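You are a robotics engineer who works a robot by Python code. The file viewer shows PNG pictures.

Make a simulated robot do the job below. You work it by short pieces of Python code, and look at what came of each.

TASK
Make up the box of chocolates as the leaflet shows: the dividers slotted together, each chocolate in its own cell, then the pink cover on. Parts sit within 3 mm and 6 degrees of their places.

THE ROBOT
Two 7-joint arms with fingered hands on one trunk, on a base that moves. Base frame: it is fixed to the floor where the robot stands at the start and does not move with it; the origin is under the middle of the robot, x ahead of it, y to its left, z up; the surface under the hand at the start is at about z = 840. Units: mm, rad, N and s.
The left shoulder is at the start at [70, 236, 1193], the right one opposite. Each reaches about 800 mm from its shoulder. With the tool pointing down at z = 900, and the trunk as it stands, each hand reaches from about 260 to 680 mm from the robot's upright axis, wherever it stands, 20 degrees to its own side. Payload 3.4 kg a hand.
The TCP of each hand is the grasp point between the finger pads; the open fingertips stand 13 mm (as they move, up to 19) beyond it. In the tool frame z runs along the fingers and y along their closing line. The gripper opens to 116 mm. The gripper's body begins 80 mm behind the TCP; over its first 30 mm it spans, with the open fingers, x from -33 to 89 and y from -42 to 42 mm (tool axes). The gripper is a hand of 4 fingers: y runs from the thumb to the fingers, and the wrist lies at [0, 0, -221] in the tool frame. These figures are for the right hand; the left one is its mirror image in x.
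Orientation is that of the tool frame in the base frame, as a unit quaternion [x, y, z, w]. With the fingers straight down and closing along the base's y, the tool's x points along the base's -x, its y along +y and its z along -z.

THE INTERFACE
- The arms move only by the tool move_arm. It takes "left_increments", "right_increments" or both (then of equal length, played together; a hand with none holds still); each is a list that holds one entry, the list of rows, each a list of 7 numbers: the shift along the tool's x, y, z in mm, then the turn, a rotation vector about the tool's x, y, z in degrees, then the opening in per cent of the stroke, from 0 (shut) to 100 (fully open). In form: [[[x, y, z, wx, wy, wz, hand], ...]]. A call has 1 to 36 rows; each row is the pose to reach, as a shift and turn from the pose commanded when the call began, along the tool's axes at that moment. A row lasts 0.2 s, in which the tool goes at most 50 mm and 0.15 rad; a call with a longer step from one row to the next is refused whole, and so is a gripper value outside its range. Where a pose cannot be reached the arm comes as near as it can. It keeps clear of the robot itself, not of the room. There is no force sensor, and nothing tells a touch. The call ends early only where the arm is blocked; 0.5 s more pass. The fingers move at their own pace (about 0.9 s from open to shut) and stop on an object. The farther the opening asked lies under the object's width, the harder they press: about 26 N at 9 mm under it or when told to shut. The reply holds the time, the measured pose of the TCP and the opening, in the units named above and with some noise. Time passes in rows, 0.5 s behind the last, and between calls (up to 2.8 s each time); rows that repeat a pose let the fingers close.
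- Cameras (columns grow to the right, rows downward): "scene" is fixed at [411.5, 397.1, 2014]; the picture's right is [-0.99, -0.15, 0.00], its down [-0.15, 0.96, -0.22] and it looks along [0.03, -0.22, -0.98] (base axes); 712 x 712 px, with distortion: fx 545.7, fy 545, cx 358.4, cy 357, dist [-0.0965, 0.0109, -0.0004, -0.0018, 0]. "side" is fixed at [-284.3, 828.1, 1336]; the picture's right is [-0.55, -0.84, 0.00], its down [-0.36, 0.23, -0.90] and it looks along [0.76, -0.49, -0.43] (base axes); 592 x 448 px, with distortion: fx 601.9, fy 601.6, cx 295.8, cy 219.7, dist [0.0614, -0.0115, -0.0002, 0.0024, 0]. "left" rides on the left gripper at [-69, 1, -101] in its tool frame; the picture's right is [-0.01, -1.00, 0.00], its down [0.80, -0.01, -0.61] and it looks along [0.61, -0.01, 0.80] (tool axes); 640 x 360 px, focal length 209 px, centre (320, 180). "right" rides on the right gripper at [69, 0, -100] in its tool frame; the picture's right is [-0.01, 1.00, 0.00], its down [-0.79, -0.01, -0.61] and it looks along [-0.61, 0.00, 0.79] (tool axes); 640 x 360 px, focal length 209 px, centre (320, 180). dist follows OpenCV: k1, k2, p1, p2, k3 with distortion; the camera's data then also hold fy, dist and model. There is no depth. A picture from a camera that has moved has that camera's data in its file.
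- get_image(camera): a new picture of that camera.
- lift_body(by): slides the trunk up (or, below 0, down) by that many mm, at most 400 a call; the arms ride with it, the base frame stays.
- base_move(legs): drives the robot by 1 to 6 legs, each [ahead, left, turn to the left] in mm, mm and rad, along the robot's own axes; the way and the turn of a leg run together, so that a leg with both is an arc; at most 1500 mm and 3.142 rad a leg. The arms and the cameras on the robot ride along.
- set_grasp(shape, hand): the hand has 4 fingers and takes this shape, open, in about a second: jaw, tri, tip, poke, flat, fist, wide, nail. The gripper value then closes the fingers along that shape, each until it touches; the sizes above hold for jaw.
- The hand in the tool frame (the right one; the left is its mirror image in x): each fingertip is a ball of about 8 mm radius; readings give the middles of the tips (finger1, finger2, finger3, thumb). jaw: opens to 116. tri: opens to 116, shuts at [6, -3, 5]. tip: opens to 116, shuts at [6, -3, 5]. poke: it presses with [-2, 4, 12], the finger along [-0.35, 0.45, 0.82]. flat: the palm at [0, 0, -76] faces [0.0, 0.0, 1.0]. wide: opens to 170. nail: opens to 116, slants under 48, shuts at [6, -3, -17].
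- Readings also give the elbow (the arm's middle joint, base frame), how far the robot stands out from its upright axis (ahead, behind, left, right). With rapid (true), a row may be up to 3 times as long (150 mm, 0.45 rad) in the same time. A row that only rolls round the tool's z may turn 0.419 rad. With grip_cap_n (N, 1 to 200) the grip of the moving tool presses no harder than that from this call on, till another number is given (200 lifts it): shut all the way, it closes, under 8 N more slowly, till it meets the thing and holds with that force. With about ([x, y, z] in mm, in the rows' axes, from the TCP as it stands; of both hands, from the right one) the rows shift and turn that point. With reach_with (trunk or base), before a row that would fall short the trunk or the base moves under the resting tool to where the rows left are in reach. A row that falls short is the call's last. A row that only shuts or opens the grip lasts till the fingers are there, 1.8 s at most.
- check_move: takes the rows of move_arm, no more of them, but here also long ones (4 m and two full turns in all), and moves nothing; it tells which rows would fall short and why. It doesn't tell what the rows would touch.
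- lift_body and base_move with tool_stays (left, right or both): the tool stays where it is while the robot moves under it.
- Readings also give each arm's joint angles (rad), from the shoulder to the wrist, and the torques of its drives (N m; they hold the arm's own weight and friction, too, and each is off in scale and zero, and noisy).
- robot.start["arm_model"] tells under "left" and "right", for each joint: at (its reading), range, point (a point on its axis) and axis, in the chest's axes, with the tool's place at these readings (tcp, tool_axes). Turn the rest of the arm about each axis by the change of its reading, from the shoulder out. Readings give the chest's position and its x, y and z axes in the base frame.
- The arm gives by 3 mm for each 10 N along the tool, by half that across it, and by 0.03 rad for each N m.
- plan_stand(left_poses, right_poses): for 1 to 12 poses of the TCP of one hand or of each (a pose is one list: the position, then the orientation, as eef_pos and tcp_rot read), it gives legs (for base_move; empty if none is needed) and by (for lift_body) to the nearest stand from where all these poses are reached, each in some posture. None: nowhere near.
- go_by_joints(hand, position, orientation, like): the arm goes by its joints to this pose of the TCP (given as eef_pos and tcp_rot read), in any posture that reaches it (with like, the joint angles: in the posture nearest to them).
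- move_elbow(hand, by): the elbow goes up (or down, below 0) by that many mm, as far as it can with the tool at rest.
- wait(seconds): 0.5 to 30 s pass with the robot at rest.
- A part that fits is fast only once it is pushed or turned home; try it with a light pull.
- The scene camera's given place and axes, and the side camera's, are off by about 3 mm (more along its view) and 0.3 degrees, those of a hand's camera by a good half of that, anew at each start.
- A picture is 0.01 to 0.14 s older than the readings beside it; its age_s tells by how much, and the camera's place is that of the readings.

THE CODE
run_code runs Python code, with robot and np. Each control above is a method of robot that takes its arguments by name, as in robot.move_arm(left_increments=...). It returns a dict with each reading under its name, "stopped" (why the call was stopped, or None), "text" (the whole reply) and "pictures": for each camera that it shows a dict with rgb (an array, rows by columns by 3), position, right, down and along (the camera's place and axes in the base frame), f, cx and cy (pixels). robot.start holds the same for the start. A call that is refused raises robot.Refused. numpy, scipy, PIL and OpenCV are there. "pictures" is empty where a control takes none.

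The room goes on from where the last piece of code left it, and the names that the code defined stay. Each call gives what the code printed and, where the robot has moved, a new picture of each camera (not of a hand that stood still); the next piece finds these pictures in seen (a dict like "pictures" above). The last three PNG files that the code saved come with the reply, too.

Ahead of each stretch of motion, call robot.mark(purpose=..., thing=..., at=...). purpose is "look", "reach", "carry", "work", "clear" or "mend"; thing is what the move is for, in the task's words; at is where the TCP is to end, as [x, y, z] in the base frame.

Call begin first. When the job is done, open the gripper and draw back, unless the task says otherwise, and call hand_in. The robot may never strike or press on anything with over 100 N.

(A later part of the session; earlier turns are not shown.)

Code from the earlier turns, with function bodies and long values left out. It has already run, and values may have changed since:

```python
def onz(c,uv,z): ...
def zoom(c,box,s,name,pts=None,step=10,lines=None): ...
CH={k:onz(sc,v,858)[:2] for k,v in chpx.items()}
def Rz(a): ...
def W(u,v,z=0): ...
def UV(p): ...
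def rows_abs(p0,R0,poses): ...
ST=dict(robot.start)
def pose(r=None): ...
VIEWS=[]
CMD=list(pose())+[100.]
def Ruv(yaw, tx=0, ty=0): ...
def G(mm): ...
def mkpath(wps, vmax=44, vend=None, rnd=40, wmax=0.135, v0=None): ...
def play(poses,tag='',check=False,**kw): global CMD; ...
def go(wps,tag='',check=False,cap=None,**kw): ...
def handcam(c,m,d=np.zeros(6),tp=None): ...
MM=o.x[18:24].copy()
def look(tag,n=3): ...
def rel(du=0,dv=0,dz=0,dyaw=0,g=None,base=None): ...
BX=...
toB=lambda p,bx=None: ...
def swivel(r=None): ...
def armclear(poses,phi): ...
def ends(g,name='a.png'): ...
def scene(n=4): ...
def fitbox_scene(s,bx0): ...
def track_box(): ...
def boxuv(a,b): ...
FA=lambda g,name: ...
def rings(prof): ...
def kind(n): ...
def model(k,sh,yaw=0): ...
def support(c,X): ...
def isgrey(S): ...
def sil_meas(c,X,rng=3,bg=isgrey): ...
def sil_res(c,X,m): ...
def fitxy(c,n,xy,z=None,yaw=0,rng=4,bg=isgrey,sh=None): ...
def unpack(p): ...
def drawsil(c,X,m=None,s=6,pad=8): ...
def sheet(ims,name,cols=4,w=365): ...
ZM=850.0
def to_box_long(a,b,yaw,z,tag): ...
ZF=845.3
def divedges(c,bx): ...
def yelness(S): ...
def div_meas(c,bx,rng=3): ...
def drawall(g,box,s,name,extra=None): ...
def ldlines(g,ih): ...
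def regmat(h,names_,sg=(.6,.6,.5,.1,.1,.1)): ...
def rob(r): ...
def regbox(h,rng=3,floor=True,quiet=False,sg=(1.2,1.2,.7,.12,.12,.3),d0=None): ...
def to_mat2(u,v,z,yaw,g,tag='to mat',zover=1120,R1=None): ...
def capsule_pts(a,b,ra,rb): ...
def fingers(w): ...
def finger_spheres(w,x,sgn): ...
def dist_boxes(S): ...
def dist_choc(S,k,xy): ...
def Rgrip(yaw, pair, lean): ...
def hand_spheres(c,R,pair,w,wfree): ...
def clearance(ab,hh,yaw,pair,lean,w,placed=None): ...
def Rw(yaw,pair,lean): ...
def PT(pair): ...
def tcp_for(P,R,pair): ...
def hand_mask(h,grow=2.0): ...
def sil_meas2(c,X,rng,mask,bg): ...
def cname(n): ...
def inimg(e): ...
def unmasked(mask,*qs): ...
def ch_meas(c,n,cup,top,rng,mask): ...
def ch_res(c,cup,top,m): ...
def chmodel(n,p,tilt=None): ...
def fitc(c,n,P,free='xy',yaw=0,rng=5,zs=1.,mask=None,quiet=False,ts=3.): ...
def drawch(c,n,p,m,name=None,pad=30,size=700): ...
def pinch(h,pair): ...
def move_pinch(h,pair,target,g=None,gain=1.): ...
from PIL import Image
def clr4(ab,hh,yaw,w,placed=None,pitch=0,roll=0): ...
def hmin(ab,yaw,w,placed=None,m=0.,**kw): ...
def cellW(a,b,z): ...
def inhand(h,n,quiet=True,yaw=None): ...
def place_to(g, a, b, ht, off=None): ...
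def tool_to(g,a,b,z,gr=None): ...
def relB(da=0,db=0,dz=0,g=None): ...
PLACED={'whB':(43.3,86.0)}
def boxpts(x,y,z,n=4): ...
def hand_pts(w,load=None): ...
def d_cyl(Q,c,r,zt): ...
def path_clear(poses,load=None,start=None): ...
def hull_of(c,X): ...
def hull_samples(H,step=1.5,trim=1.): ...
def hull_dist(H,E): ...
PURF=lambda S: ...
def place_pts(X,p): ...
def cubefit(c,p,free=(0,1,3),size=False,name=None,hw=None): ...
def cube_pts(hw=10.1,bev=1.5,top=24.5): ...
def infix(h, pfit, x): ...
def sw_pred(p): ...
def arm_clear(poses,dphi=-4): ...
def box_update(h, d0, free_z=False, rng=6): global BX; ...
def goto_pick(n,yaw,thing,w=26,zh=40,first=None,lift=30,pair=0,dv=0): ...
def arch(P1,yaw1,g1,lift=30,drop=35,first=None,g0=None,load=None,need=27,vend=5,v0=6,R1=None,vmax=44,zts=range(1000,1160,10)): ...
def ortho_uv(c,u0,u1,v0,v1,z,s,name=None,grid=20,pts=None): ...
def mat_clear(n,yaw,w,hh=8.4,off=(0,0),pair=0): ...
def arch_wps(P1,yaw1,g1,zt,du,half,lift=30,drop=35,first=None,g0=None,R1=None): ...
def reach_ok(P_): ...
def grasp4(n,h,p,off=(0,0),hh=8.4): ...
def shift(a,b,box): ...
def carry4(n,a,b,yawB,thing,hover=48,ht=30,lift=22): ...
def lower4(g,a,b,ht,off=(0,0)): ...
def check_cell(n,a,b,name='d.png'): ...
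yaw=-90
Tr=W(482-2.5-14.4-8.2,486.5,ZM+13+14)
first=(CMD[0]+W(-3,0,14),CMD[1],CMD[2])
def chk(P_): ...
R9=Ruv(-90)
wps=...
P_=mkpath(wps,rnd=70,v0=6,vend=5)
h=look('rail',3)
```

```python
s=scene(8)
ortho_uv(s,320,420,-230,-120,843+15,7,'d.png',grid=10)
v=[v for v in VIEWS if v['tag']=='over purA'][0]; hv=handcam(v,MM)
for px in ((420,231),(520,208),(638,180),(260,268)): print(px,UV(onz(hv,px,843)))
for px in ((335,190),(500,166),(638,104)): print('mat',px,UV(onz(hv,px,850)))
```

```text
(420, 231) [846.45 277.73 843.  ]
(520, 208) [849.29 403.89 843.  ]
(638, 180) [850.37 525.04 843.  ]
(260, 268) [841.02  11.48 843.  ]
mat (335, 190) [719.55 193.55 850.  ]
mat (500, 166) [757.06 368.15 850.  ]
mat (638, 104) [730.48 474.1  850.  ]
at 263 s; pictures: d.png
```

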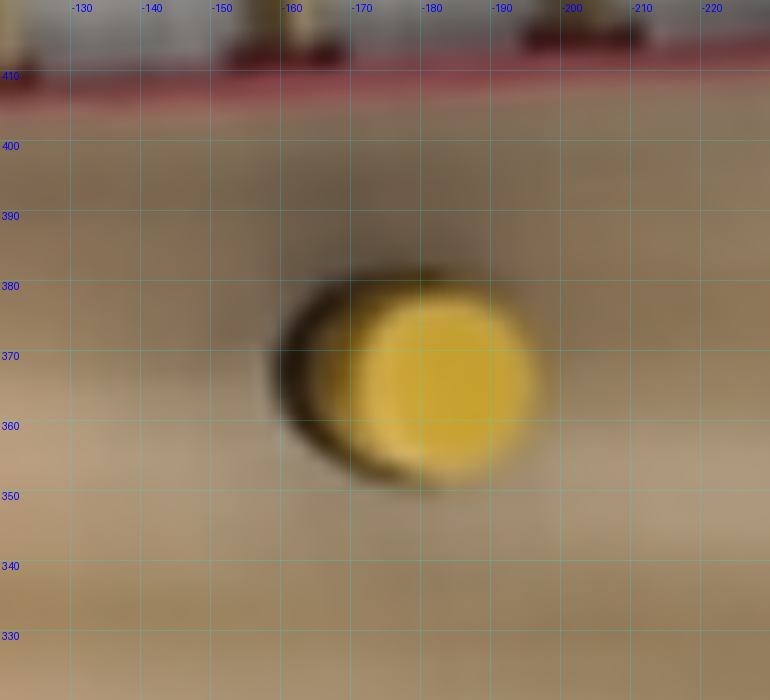

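```python
CH['yelB']=W(366,-179,0)[:2]
yaw=-30; R=Ruv(yaw); print(mat_clear('pinkA',yaw,36,pair=1))
P1=tcp_for(np.r_[CH['pinkA'],ZM+38]+W(.5,1,0),R,1)
wps=[(CMD[0]+W(8,-3,45),Ruv(-85),G(20)),(P1+[0,0,32],R,G(36)),(P1,R,G(36))]
P_=mkpath(wps,rnd=30,v0=9,vend=5); print([UV(q[0]).round() for q in P_],arm_clear(P_))
robot.mark(purpose='reach',thing='pink chocolate',at=[float(x) for x in P1-[0,0,30]])
play(P_,'to pinkA',check=True); print('swivel',swivel(),UV(ST['right_elbow']),armclear([(P1-[0,0,30],R,0)],swivel()-2))
h=look('over pinkA')
p,m=fitc(h,'pinkA',np.r_[CH['pinkA'],ZM],'xy'); print(UV(pinch(h,1)),ST['right_fingertips'])
drawch(h,'pinkA',p,m,'d.png')
```

```text
11.451058325352289
[array([458., 486., 886.]), array([462., 485., 903.]), array([471., 481., 919.]), array([494., 473., 922.]), array([524., 462., 923.]), array([554., 451., 923.]), array([584., 441., 923.]), array([611., 431., 924.]), array([635., 422., 924.]), array([656., 415., 924.]), array([673., 409., 924.]), array([682., 405., 919.]), array([684., 405., 907.]), array([684., 405., 897.]), array([684., 405., 892.])] 150.792461323539
[to pinkA] rows 15  meas-cmd uvz [-0.31 -1.53  0.9 ] rot(deg,uvz) [ 0.04 -0.25  0.01] open 33.7 stopped None
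swivel -16.97513845846706 [ 447.35  206.58 1129.6 ] 201.35349916514917
   look over pinkA tool uvz [683.76 403.71 893.17] yaw -29.99 lean [0.14 0.03] -cmd [-0.44 -1.02  0.67]
   fitc pinkA uvz [667.25 413.05 850.  ] yaw -3.5 tilt [0. 0.] bias [0.24 0.5 ] n [26, 36] res 0.15
[667.41 413.39 888.63] [[18.4, 25.9, 4.7], [-19.0, 26.5, 5.1], [-19.0, -26.4, 5.3], [18.9, -25.2, 5.0]]
at 267 s; pictures: scene, right, side, d.png
```

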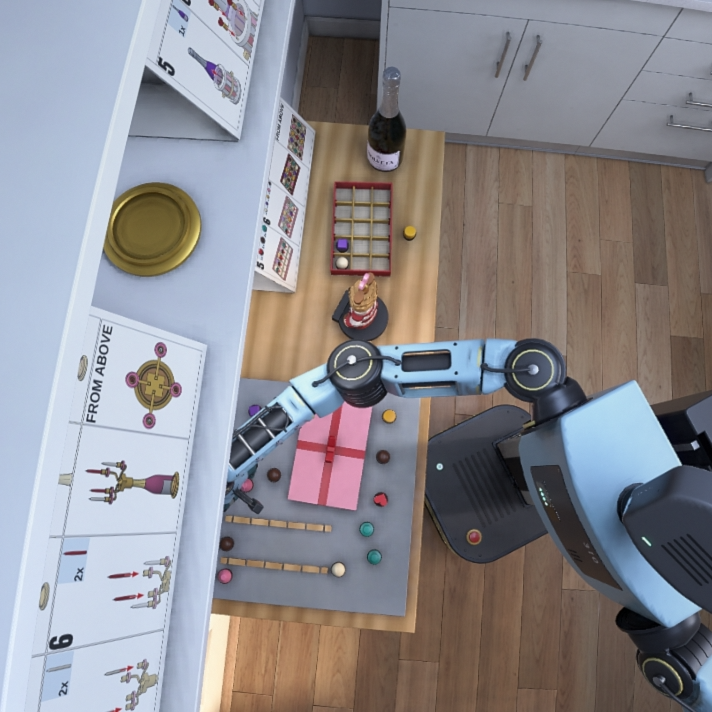

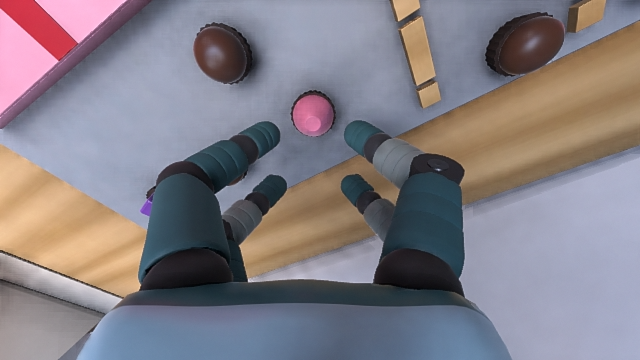

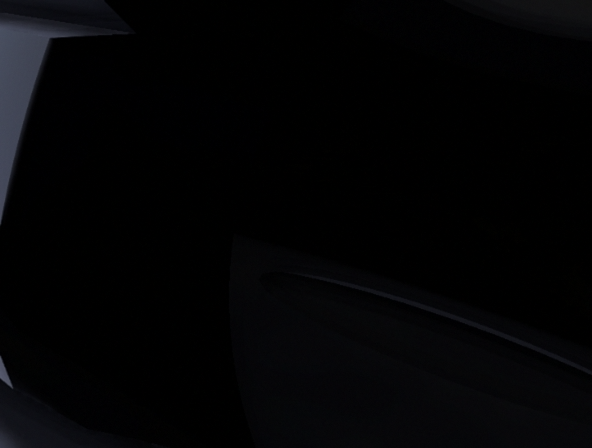

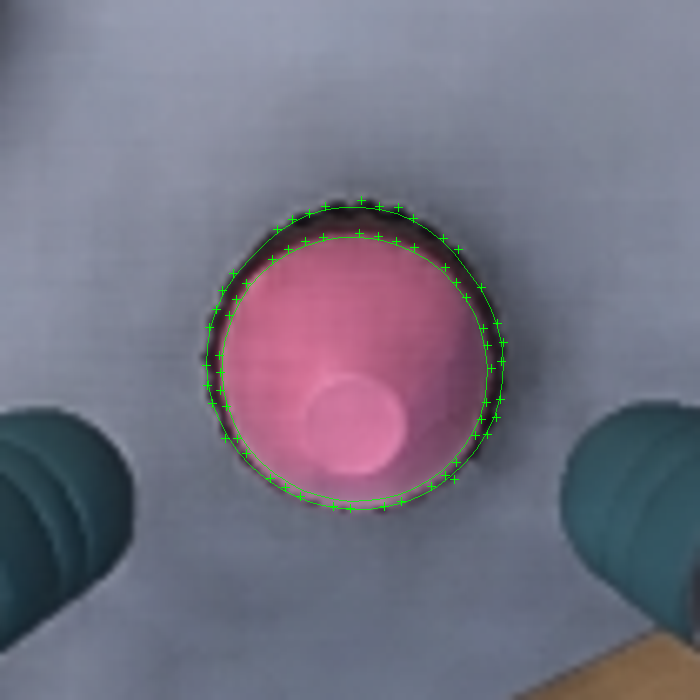

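```python
def down2(n,h,p,pair,hh,z0=None,yawfit=0):
    z0=ZM if z0 is None else z0
    CH[n]=p[:2].copy()
    go([move_pinch(h,pair,np.r_[p[:2],z0+hh])],'down',vend=4)
    h=look(n+' at grip'); p2,m=fitc(h,n,np.r_[p[:2],z0],'xy'); p2=p if p2 is None else p2
    pt,R=h['tool']; o=R.T@(np.r_[p2[:2],z0+hh]-pinch(h,pair)); print('   offset in tool',o,'tips h %.1f'%(pinch(h,pair)[2]-z0),'by readings %.1f'%((pose()[0]+pose()[1]@PT(pair))[2]-z0))
    drawch(h,n,p2,m,'d.png'); return h,p2,o
h,p,o=down2('pinkA',h,p,1,8.3)
```

```text
[down] rows 4  meas-cmd uvz [-0.4  -0.28 -0.37] rot(deg,uvz) [ 0.22 -0.07 -0.1 ] open 34.0 stopped None
   look pinkA at grip tool uvz [683.58 403.45 862.02] yaw -30.11 lean [0.06 0.14] -cmd [-0.46 -0.94 -0.16]
   fitc pinkA uvz [667.01 413.63 850.  ] yaw -3.5 tilt [0. 0.] bias [0.3  0.48] n [21, 33] res 0.28
   offset in tool [ 0.44  0.29 -0.78] tips h 7.5 by readings 7.3
at 268 s; pictures: scene, right, side, d.png
```

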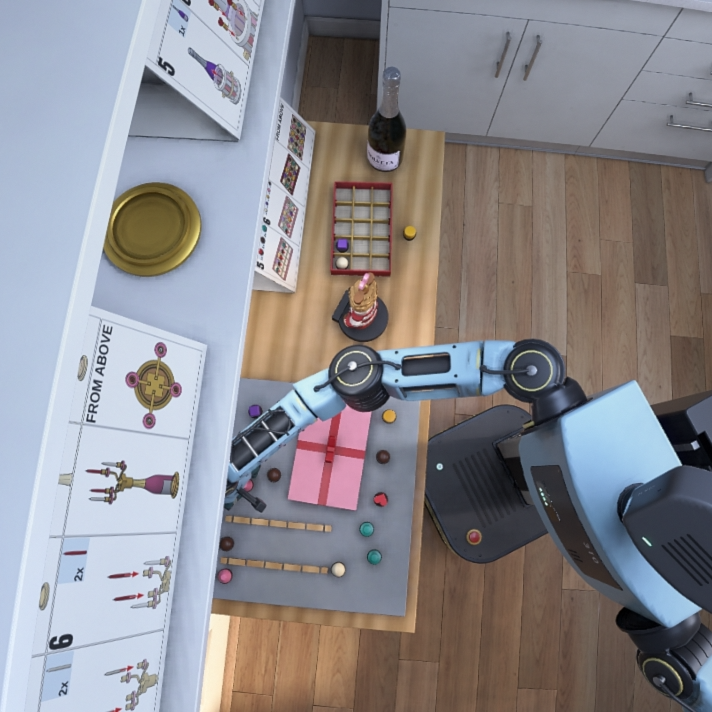

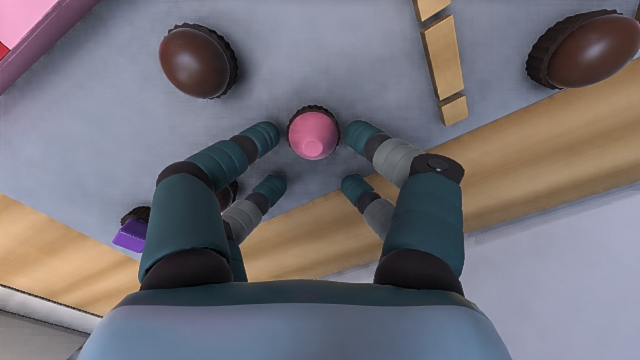

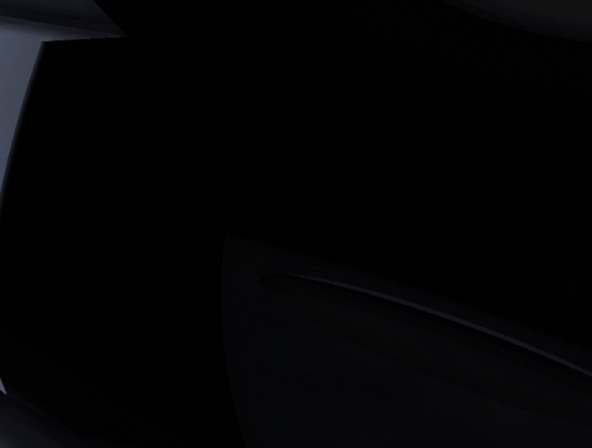

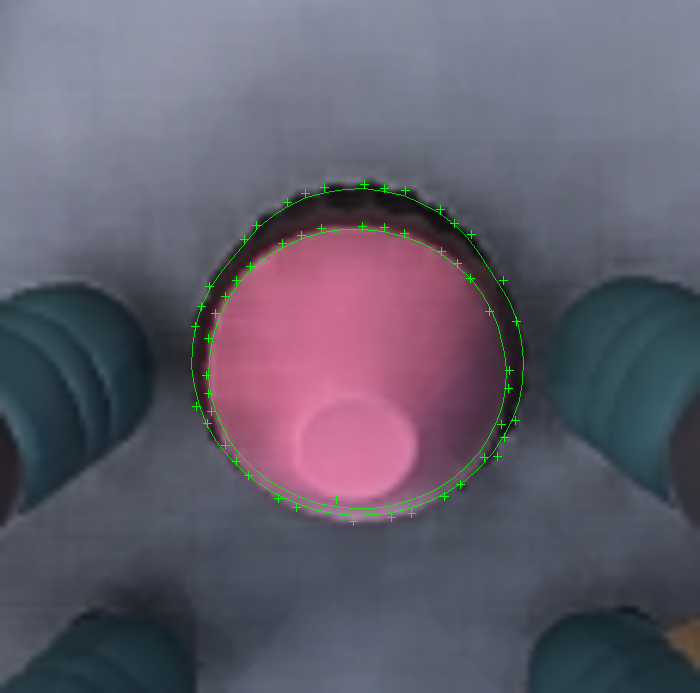

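```python
play([rel(dz=.7,g=0)]*4,'close',grip_cap_n=4); print(ST['time'],ST['right_fingertips'])
h0=look('pinkA closed',2)
robot.mark(purpose='carry',thing='pink chocolate',at=[float(x) for x in cellW(62,-43,874.5)])
play([rel(dz=3),rel(dz=8),rel(dz=13)],'lift'); print(ST['time'],ST['right_fingertips'])
h=look('pinkA lifted'); q=pinch(h,1); print(UV(q))
def pair_img(ha,hb,box=(265,85,365,185)):
    a=zoom(ha,box,7,None,step=10); b=zoom(hb,box,7,None,step=10)
    im=Image.new('RGB',(a.width*2,a.height)); im.paste(a,(0,0)); im.paste(b,(a.width,0)); im.save('d.png')
pair_img(h0,h)
```

```text
[close] rows 4  meas-cmd uvz [-0.05 -1.2   1.23] rot(deg,uvz) [ 0.22 -0.07 -0.1 ] open 16.9 stopped None
269.8 [[19.3, 21.4, 3.9], [-18.6, 5.4, 4.3], [-19.0, -5.7, 4.4], [17.8, -19.8, 5.7]]
   look pinkA closed tool uvz [684.17 403.36 862.94] yaw -30.12 lean [0.12 0.11] -cmd [ 0.12 -1.03  0.07]
[lift] rows 3  meas-cmd uvz [ 0.02 -1.71  0.23] rot(deg,uvz) [ 0.22 -0.07 -0.1 ] open 16.4 stopped None
270.9 [[18.3, 20.8, 5.1], [-18.6, 5.4, 4.3], [-19.1, -6.2, 4.1], [17.8, -19.8, 5.7]]
   look pinkA lifted tool uvz [683.87 402.67 876.18] yaw -30.09 lean [0.08 0.15] -cmd [-0.17 -1.73  0.31]
[667.54 412.38 871.68]
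at 271 s; pictures: scene, right, side, d.png
```

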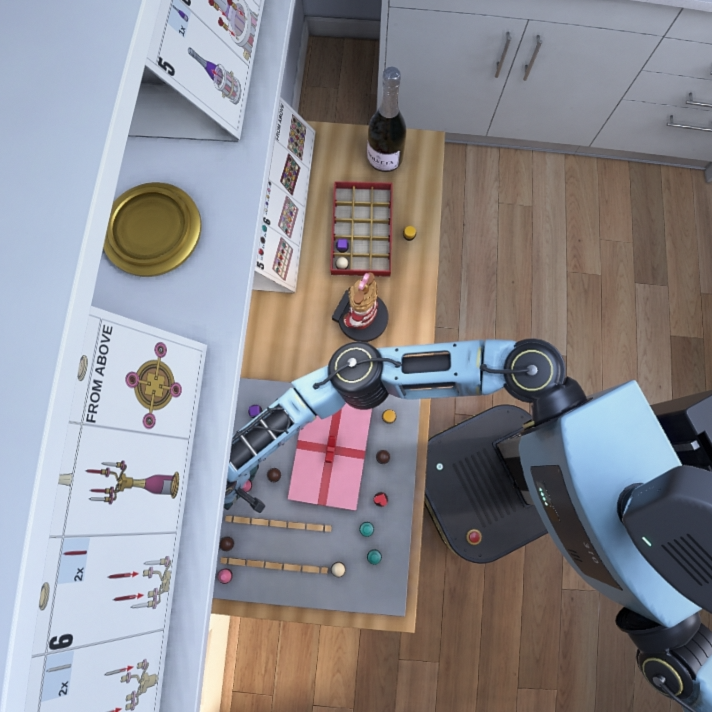

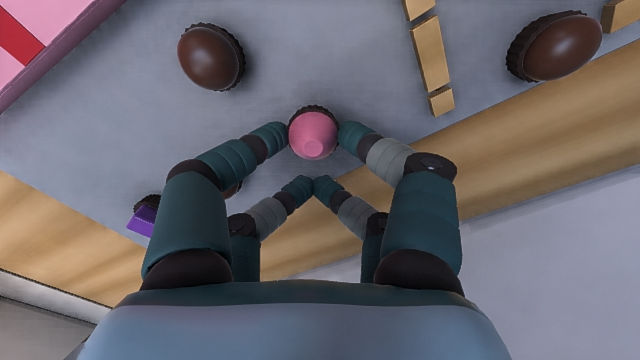

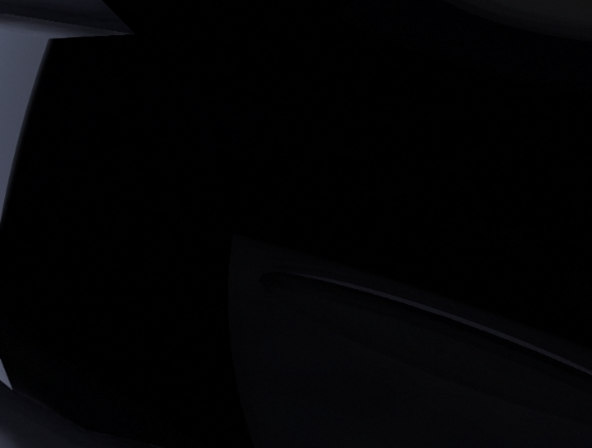

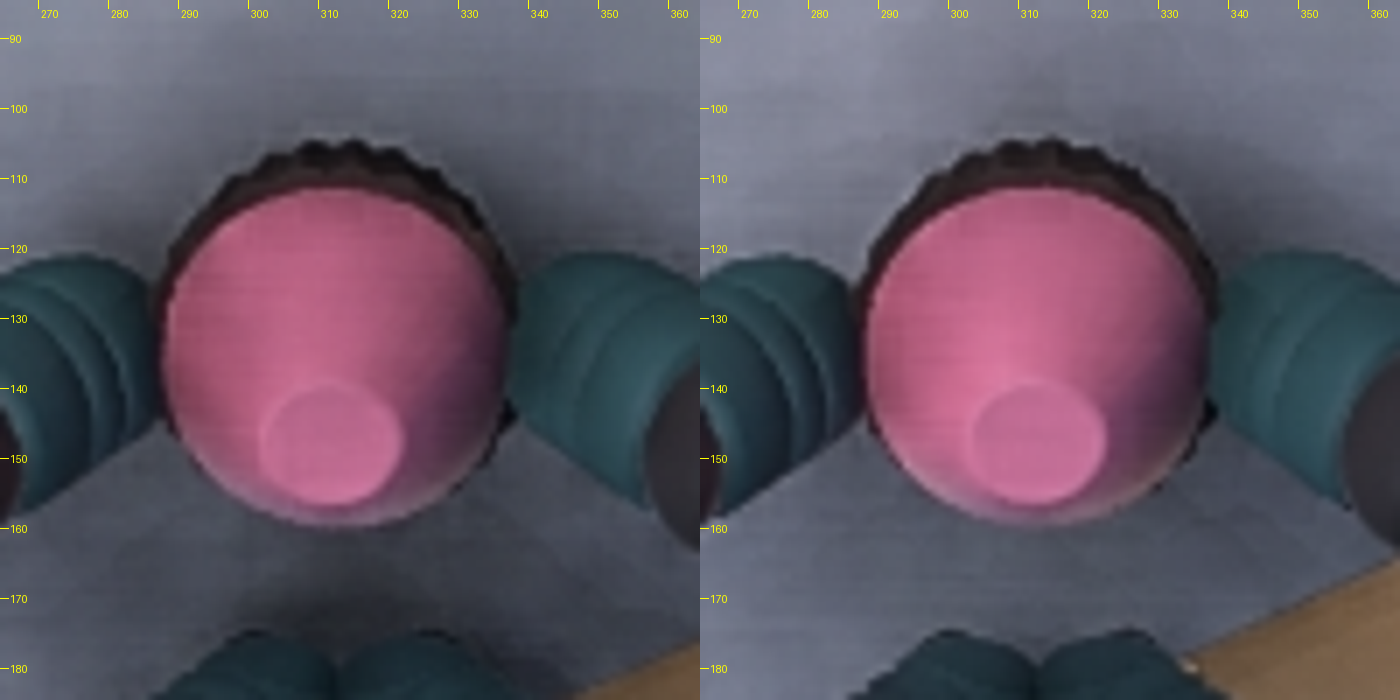

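```python
def carry2(n,a,b,yawB,pair,hover=42,lift=22,vmax=44):
    Rb=Ruv(BX[2]+yawB); P1=tcp_for(cellW(a,b,ZF+hover),Rb,pair)+W(.3,.8,.3)
    P_=arch(P1,BX[2]+yawB,0,lift=lift,drop=30,load=boxpts((19*pair-15,19*pair+15),(-15,15),(0,26)),vmax=vmax)
    play(P_,'to box',check=True); print('  ',ST['right_fingertips'],'swivel %.0f'%swivel())
    h=look(n+' over cell'); g=regbox(h); return h,g
def held(g,n,pair,hh,yaw=0):
    # cup base in the tool frame; its height is taken from the grip
    q=pinch(g,pair); p,m=fitc(g,n,np.r_[q[:2],q[2]-hh],'xy',quiet=True,yaw=yaw)
    if p is None: return np.array([19.*pair,0,4.5+hh])
    pt,R=g['tool']; o=R.T@(p[:3]-pt); print('   held',o,'n',[int(v[0].sum()) for v in m.values()],'in box',toB(p[:3])); return o
OFFc=held(h,'pinkA',1,8.3)
h1,g=carry2('pinkA',43,-43,0,1)
OFFc=held(g,'pinkA',1,8.3); pair_img(h,h1)
```

```text
held [19.47  0.39 12.8 ] n [14, 25] in box [218.4  583.09 863.38]
   arch L 763 rows 25 zt 1020 du 15 half 125 {'stack': 28, 'bottle': 76, 'shelf': 95, 'leaf': 54} arm 109
[to box] rows 25  meas-cmd uvz [ 0.87 -1.49 -0.5 ] rot(deg,uvz) [-0.12 -0.11  0.22] open 15.8 stopped None
   [[18.3, 20.8, 5.1], [-18.6, 5.4, 4.3], [-19.1, -6.2, 4.1], [19.0, -20.1, 3.8]] swivel 30
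   look pinkA over cell tool uvz [ 540.58 -220.28  891.1 ] yaw 2.80 lean [ 0.11 -0.21] -cmd [ 1.01 -1.17 -1.  ]
   reg d [-0.09  0.34 -0.01 -0.08  0.04 -0.5 ] n 100 83 sd [0.22 0.17 0.17] | tool in box [ 63.22 -43.29 891.09] yaw -0.29 lean [ 0.07 -0.29]
   held [18.25  0.43 12.8 ] n [13, 16] in box [ 44.98 -42.83 878.27]
at 277 s; pictures: scene, right, side, d.png
```

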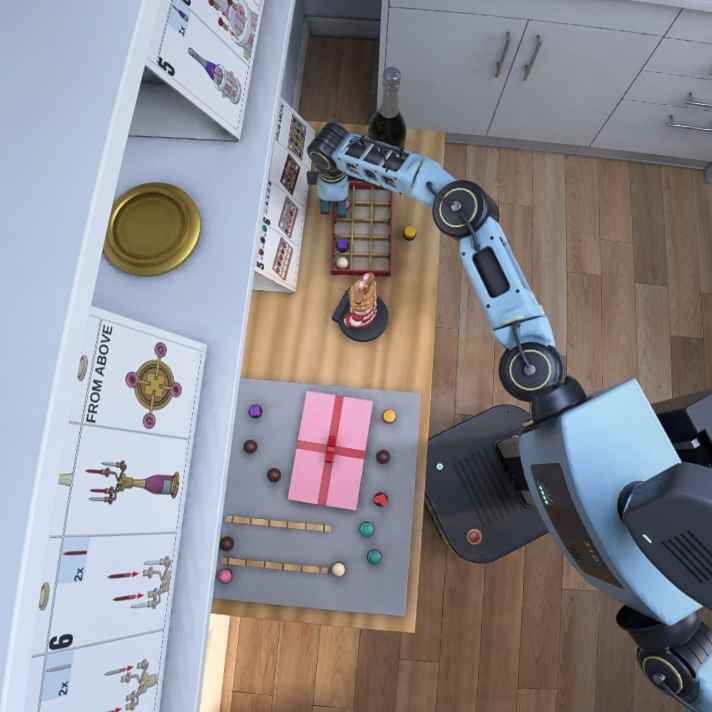

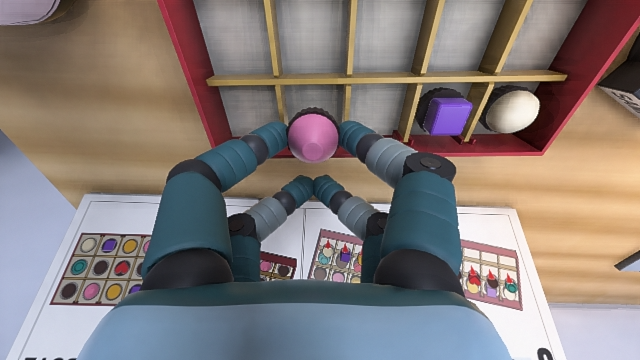

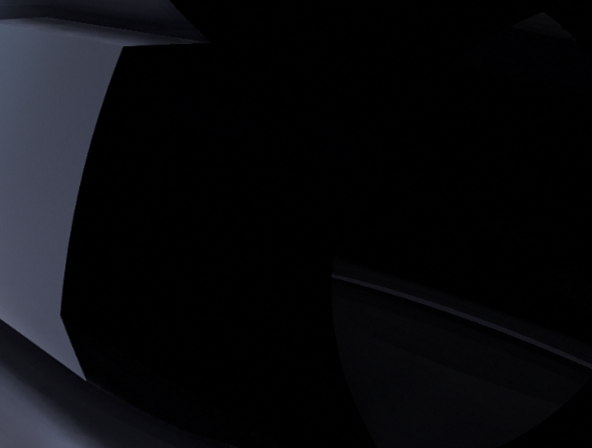

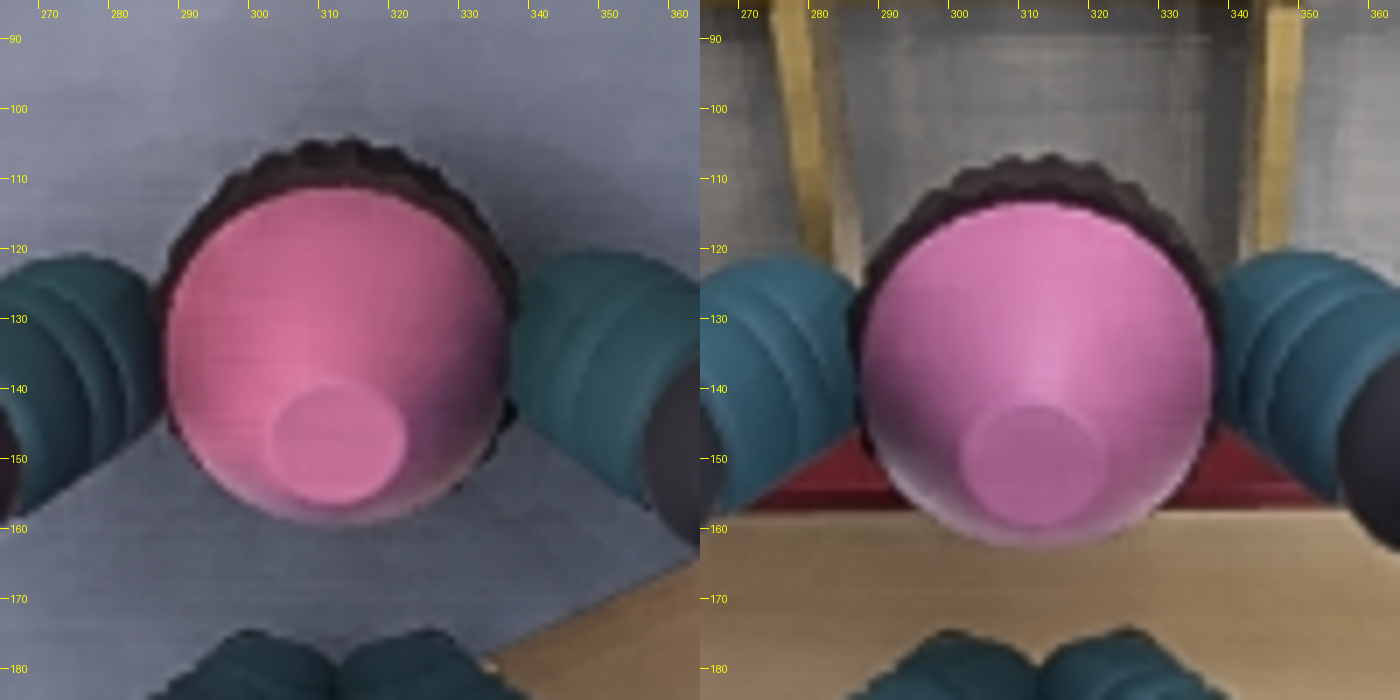

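```python
q=pinch(g,1); pp,m=fitc(g,'pinkA',np.r_[q[:2],q[2]-7],'xyz',zs=3); pt,R=g['tool']; print(R.T@(pp[:3]-pt))
OFFc=np.array([19.1,.4,11])
def lower2(g,a,b,ht,off,dyaw=0):
    pt,R=g['tool']; c=pt+R@off; t=cellW(a,b,0)
    d=np.r_[t[:2]-c[:2],ZF+ht+4.8-pt[2]]
    go([(CMD[0]+d,Rz(dyaw)@CMD[1],CMD[2])],'down',vend=4)
    h=look('low'); g=regbox(h); pt,R=g['tool']; c=toB(pt+R@off); print('   centre',c[:2],'base %.1f'%(c[2]-ZF),'tips h %.1f'%(pt[2]-4.8-ZF)); return g,c,pt[2]-4.8-ZF
g,c,ht=lower2(g,43,-43,24.8,OFFc)
assert np.abs(c[:2]-[43,-43]).max()<1.6 and ht>23.6
robot.mark(purpose='clear',thing='pink chocolate',at=[float(x) for x in CMD[0]])
play([(CMD[0],CMD[1],G(x)) for x in (22,25.5,29,32.5)],'open'); print(ST['time'],ST['right_fingertips'])
g,p=check_cell('pinkA',43,-43)
```

```text
fitc pinkA uvz [ 520.09 -220.14  884.58] yaw -3.5 tilt [0. 0.] bias [-0.07  0.23] n [12, 17] res 0.21
[20.41  0.65  6.49]
[down] rows 3  meas-cmd uvz [ 0.47 -1.69 -0.01] rot(deg,uvz) [-0.12 -0.11  0.22] open 15.8 stopped None
   look low tool uvz [ 539.14 -220.6   875.07] yaw 2.79 lean [ 0.12 -0.18] -cmd [ 0.69 -1.28 -0.83]
   reg d [-0.29  0.51 -0.31 -0.1   0.05 -0.55] n 102 99 sd [0.17 0.14 0.15] | tool in box [ 61.57 -43.36 874.76] yaw -0.35 lean [ 0.06 -0.27]
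   centre [ 42.48 -42.89] base 18.4 tips h 24.7
[open] rows 4  meas-cmd uvz [ 0.47 -1.59  0.09] rot(deg,uvz) [-0.12 -0.11  0.22] open 31.9 stopped None
279.7 [[19.2, 24.6, 4.8], [-19.0, 24.2, 5.3], [-19.5, -24.3, 4.1], [19.1, -24.1, 4.5]]
   look pinkA released tool uvz [ 539.08 -220.53  875.17] yaw 2.79 lean [ 0.12 -0.17] -cmd [ 0.64 -1.22 -0.74]
   reg d [-0.34  0.48 -0.38 -0.05  0.02 -0.51] n 99 102 sd [0.18 0.14 0.16] | tool in box [ 61.47 -43.32 874.79] yaw -0.31 lean [ 0.09 -0.23]
   fitc pinkA uvz [ 522.21 -216.97  845.3 ] yaw -3.5 tilt [0. 0.] bias [0.2  0.34] n [21, 31] res 0.25
    pinkA in box [ 45.09 -39.49] error [2.09 3.51]
at 280 s; pictures: scene, right, side, d.png
```

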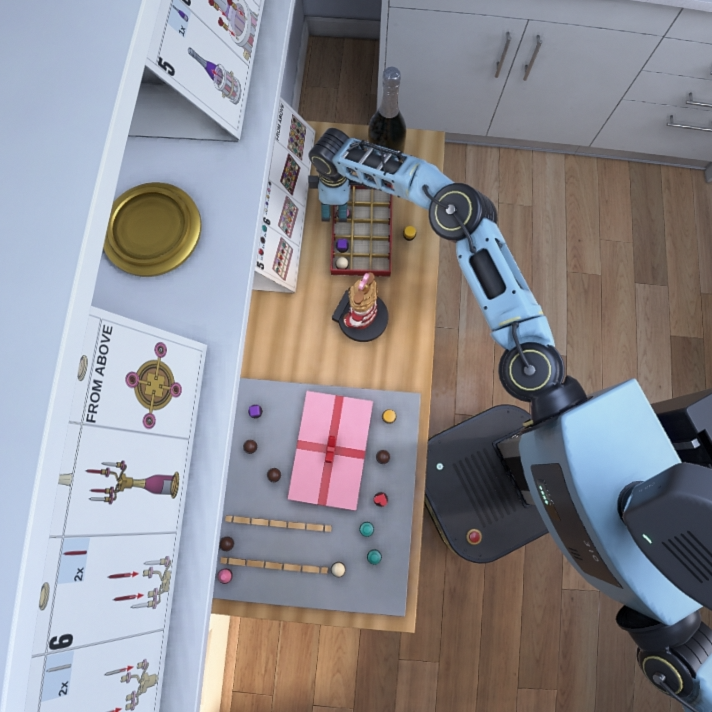

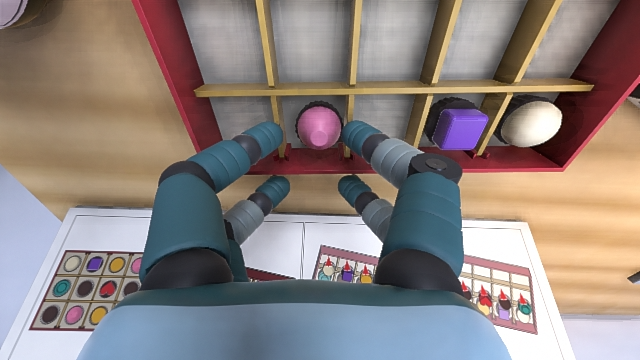

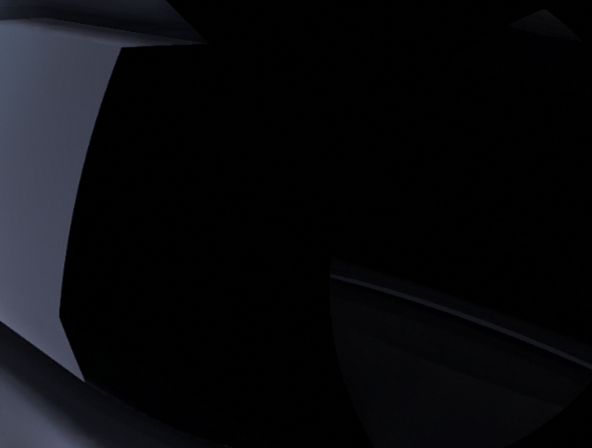

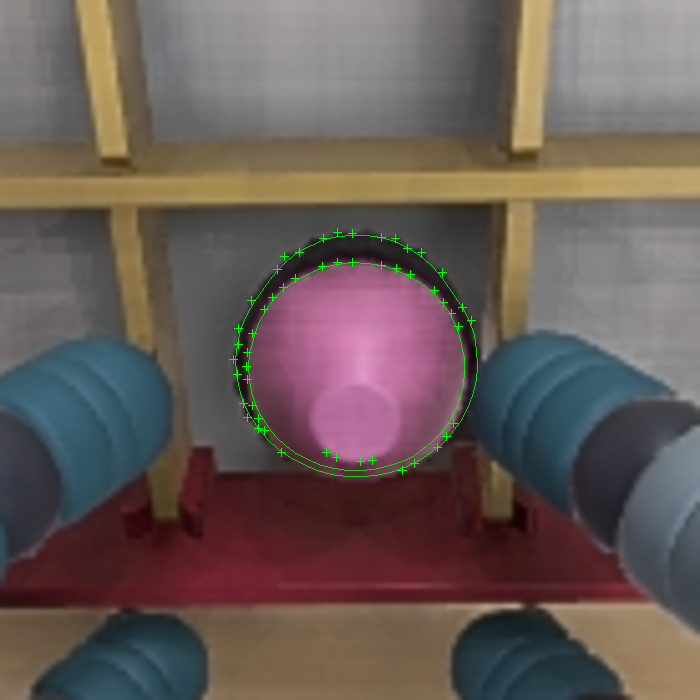

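```python
DCON={'pink':14.8,'dome':16.3,'yel':20.2,'teal':17.0}
def tipB(g,i):
    pt,R=g['tool']; t=np.array(ST['right_fingertips'][i],float); w=CMD[2]*1.16
    t=np.array([19*np.sign(t[0]),np.sign(t[1])*(w/2+8),4.8]); return toB(pt+R@t)
def nudge(g,n,p,tgt,i,d=None,gap=3.,hh=24.6,dirn=None,over=0.):
    c=toB(p[:3])[:2]; e=np.array(tgt)-c; u=e/np.linalg.norm(e) if dirn is None else np.array(dirn)/np.linalg.norm(dirn); d=d or DCON[kind(n)]
    t=tipB(g,i); dz=ZF+hh-t[2]; A=c-u*(d+gap)-t[:2]; Bq=c-u*d-t[:2]; C=Bq+e+u*over
    print('   tip',t.round(1),'moves',A.round(1),Bq.round(1),C.round(1),'dz %.1f'%dz)
    robot.mark(purpose='work',thing=THING[n[:2]],at=[float(x) for x in relB(*C,dz)[0]])
    rows=([relB(*(A*.55),dz*.6)] if np.linalg.norm(A)>6 else [])+[relB(*A,dz),relB(*Bq,dz),relB(*((Bq+C)/2),dz),relB(*C,dz)]
    play(rows,'nudge')
THING={'wh':'white chocolate','br':'brown chocolate','pi':'pink chocolate','ye':'yellow chocolate','te':'teal chocolate','pu':'purple chocolate','he':'heart chocolate'}
nudge(g,'pinkA',p,(43.2,-43),0)
g,p=check_cell('pinkA',43,-43); print(tipB(g,0))
```

```text
tip [ 42.6 -19.  869.9] moves [10.9 -4.8] [ 9.5 -7.5] [  7.6 -11. ] dz 0.0
[nudge] rows 5  meas-cmd uvz [-0.73 -1.21 -0.54] rot(deg,uvz) [-0.12 -0.11  0.22] open 32.1 stopped None
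   look pinkA released tool uvz [ 545.64 -230.53  875.92] yaw 2.79 lean [ 0.12 -0.16] -cmd [-0.9  -0.59 -0.02]
   reg d [ 0.71  0.3  -0.25 -0.06  0.01 -0.49] n 103 87 sd [0.17 0.13 0.18] | tool in box [ 68.6  -53.82 875.67] yaw -0.28 lean [ 0.1  -0.22]
   fitc pinkA uvz [ 520.93 -218.84  845.3 ] yaw -3.5 tilt [0. 0.] bias [0.17 0.33] n [24, 27] res 0.20
    pinkA in box [ 43.72 -41.3 ] error [0.72 1.7 ]
[ 49.73 -29.5  870.75]
at 281 s; pictures: scene, right, side, d.png
```

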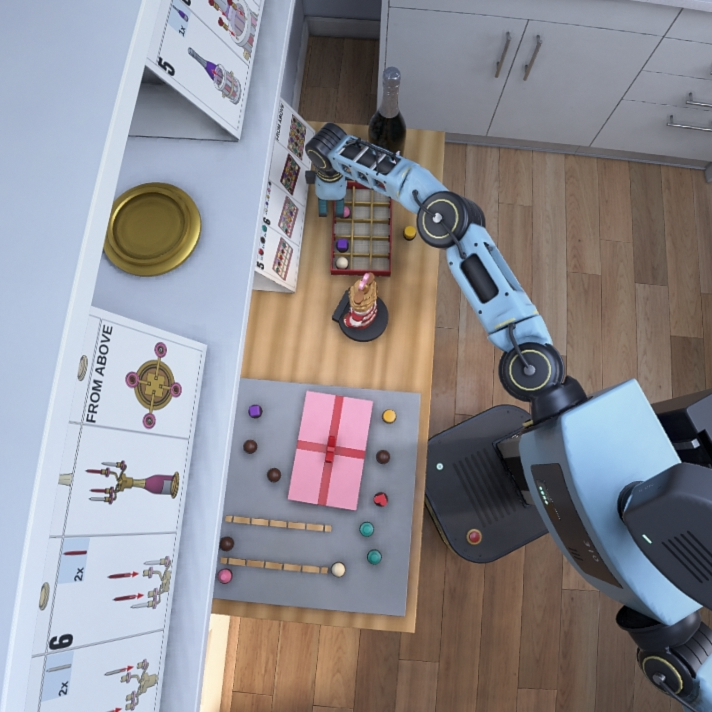

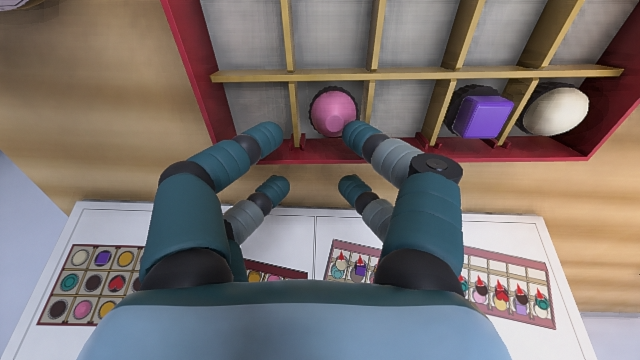

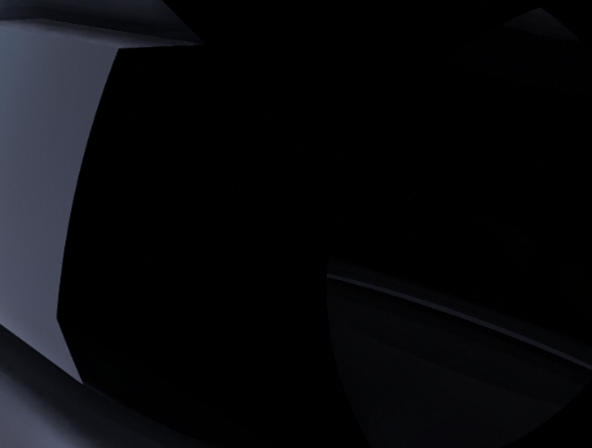

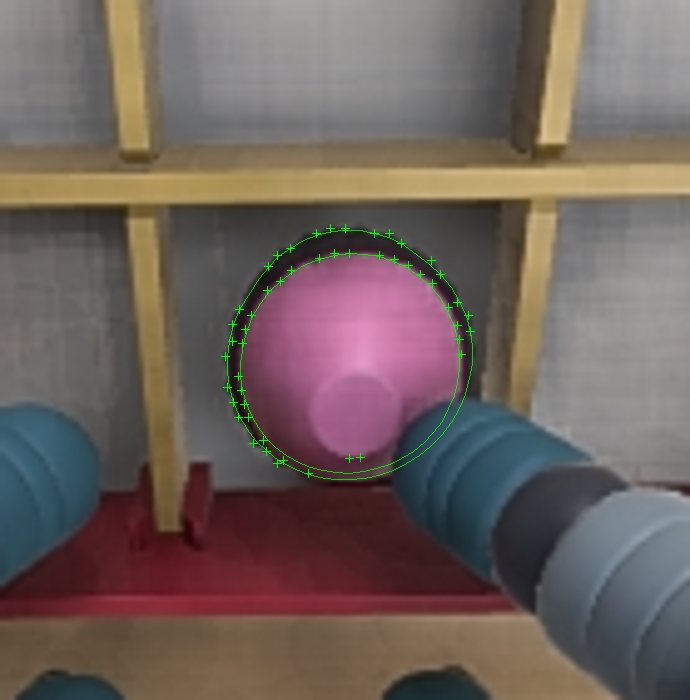

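```python
PLACED['pinkA']=(43.5,-42.3)
R=Ruv(BX[2]); P1=tcp_for(np.r_[CH['yelB'],843+42]+W(0,1,0),R,-1)
rows=[relB(-.3,-1.3,0),relB(.5,.5,5)]
C0=list(CMD); CMD=list(rows[-1])
P_=mkpath([(CMD[0]+[0,0,32],R,G(32)),(P1+[0,0,24],R,G(32)),(P1,R,G(32))],rnd=22,v0=10,vend=5,vmax=40); CMD=C0
P_=rows+P_; print([UV(q[0]).round() for q in P_],path_clear(P_))
robot.mark(purpose='reach',thing='yellow chocolate',at=[float(x) for x in P1-[0,0,21.5]])
play(P_,'to yelB',check=True)
h=look('over yelB'); g=regbox(h)
p,m=fitc(g,'pinkA',cellW(43.5,-42,ZF),'xy')
if p is not None: print(toB(p[:3]))
zoom(h,(255,100,385,220),6,'d1.png',step=10)
```

```text
[array([ 546., -231.,  876.]), array([ 547., -229.,  881.]), array([ 547., -229.,  890.]), array([ 545., -229.,  907.]), array([ 524., -224.,  913.]), array([ 487., -214.,  913.]), array([ 451., -205.,  913.]), array([ 419., -197.,  913.]), array([ 392., -190.,  913.]), array([ 369., -185.,  913.]), array([ 352., -180.,  912.]), array([ 347., -179.,  903.]), array([ 347., -179.,  894.]), array([ 347., -179.,  889.])] {'stack': 120, 'bottle': 54, 'shelf': 202, 'leaf': 39}
[to yelB] rows 14  meas-cmd uvz [ 0.4  -1.39  0.9 ] rot(deg,uvz) [-0.12 -0.23  0.22] open 32.1 stopped None
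   look over yelB tool uvz [ 348.06 -180.68  889.62] yaw 2.78 lean [ 0.17 -0.19] -cmd [ 1.03 -1.62  0.12]
   reg d [-0.46  0.99 -0.37  0.01  0.08  0.01] n 38 139 sd [0.62 0.72 0.53] | tool in box [-127.67    5.64  889.24] yaw 0.21 lean [ 0.09 -0.17]
   fitc pinkA uvz [ 522.19 -218.61  845.3 ] yaw -3.5 tilt [0. 0.] bias [-0.    0.02] n [1, 25] res 0.33
[ 44.99 -41.13 845.3 ]
at 285 s; pictures: scene, right, side, d1.png
```

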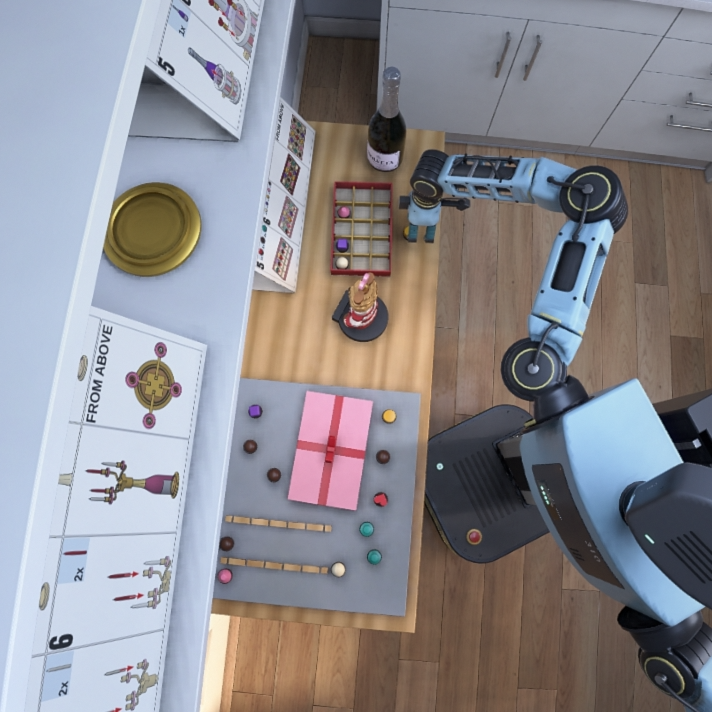

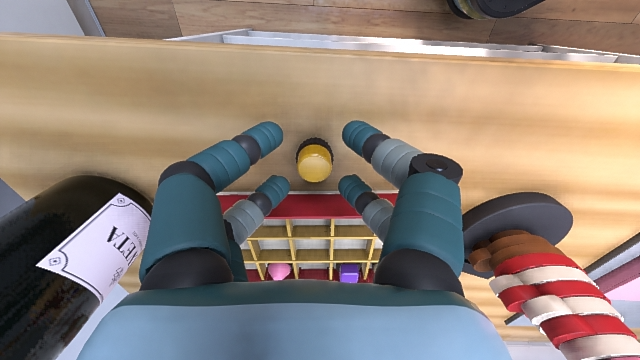

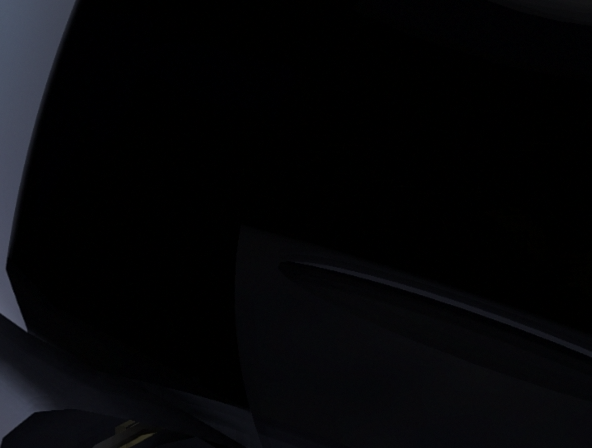

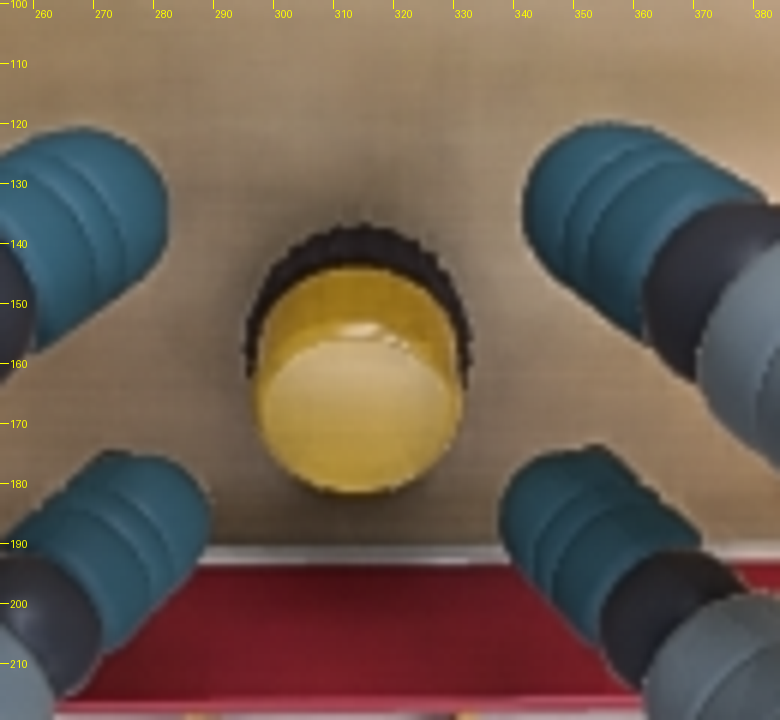

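```python
_isgrey=isgrey
isgrey=lambda o:np.ones(len(o),bool)
p,m=fitc(h,'yelB',np.r_[CH['yelB'],843],'xy'); print(UV(pinch(h,-1)))
drawch(h,'yelB',p,m,'d0.png')
h,p,o=down2('yelB',h,p,-1,20.0,z0=843)
isgrey=_isgrey
```

```text
fitc yelB uvz [ 364.81 -180.08  843.  ] yaw -3.5 tilt [0. 0.] bias [-0.16  0.11] n [21, 36] res 0.14
[ 367.04 -179.58  885.17]
[down] rows 3  meas-cmd uvz [ 0.28 -1.55 -0.33] rot(deg,uvz) [-0.12 -0.23  0.22] open 32.1 stopped None
   look yelB at grip tool uvz [ 346.01 -181.41  867.3 ] yaw 2.78 lean [ 0.2  -0.19] -cmd [ 1.21 -1.85 -0.03]
   fitc yelB uvz [ 364.2  -180.36  843.  ] yaw -3.5 tilt [0. 0.] bias [-0.15  0.01] n [20, 36] res 0.14
   offset in tool [ 0.79 -0.02 -0.14] tips h 19.9 by readings 19.6
at 286 s; pictures: scene, right, side, d0.png, d.png
```

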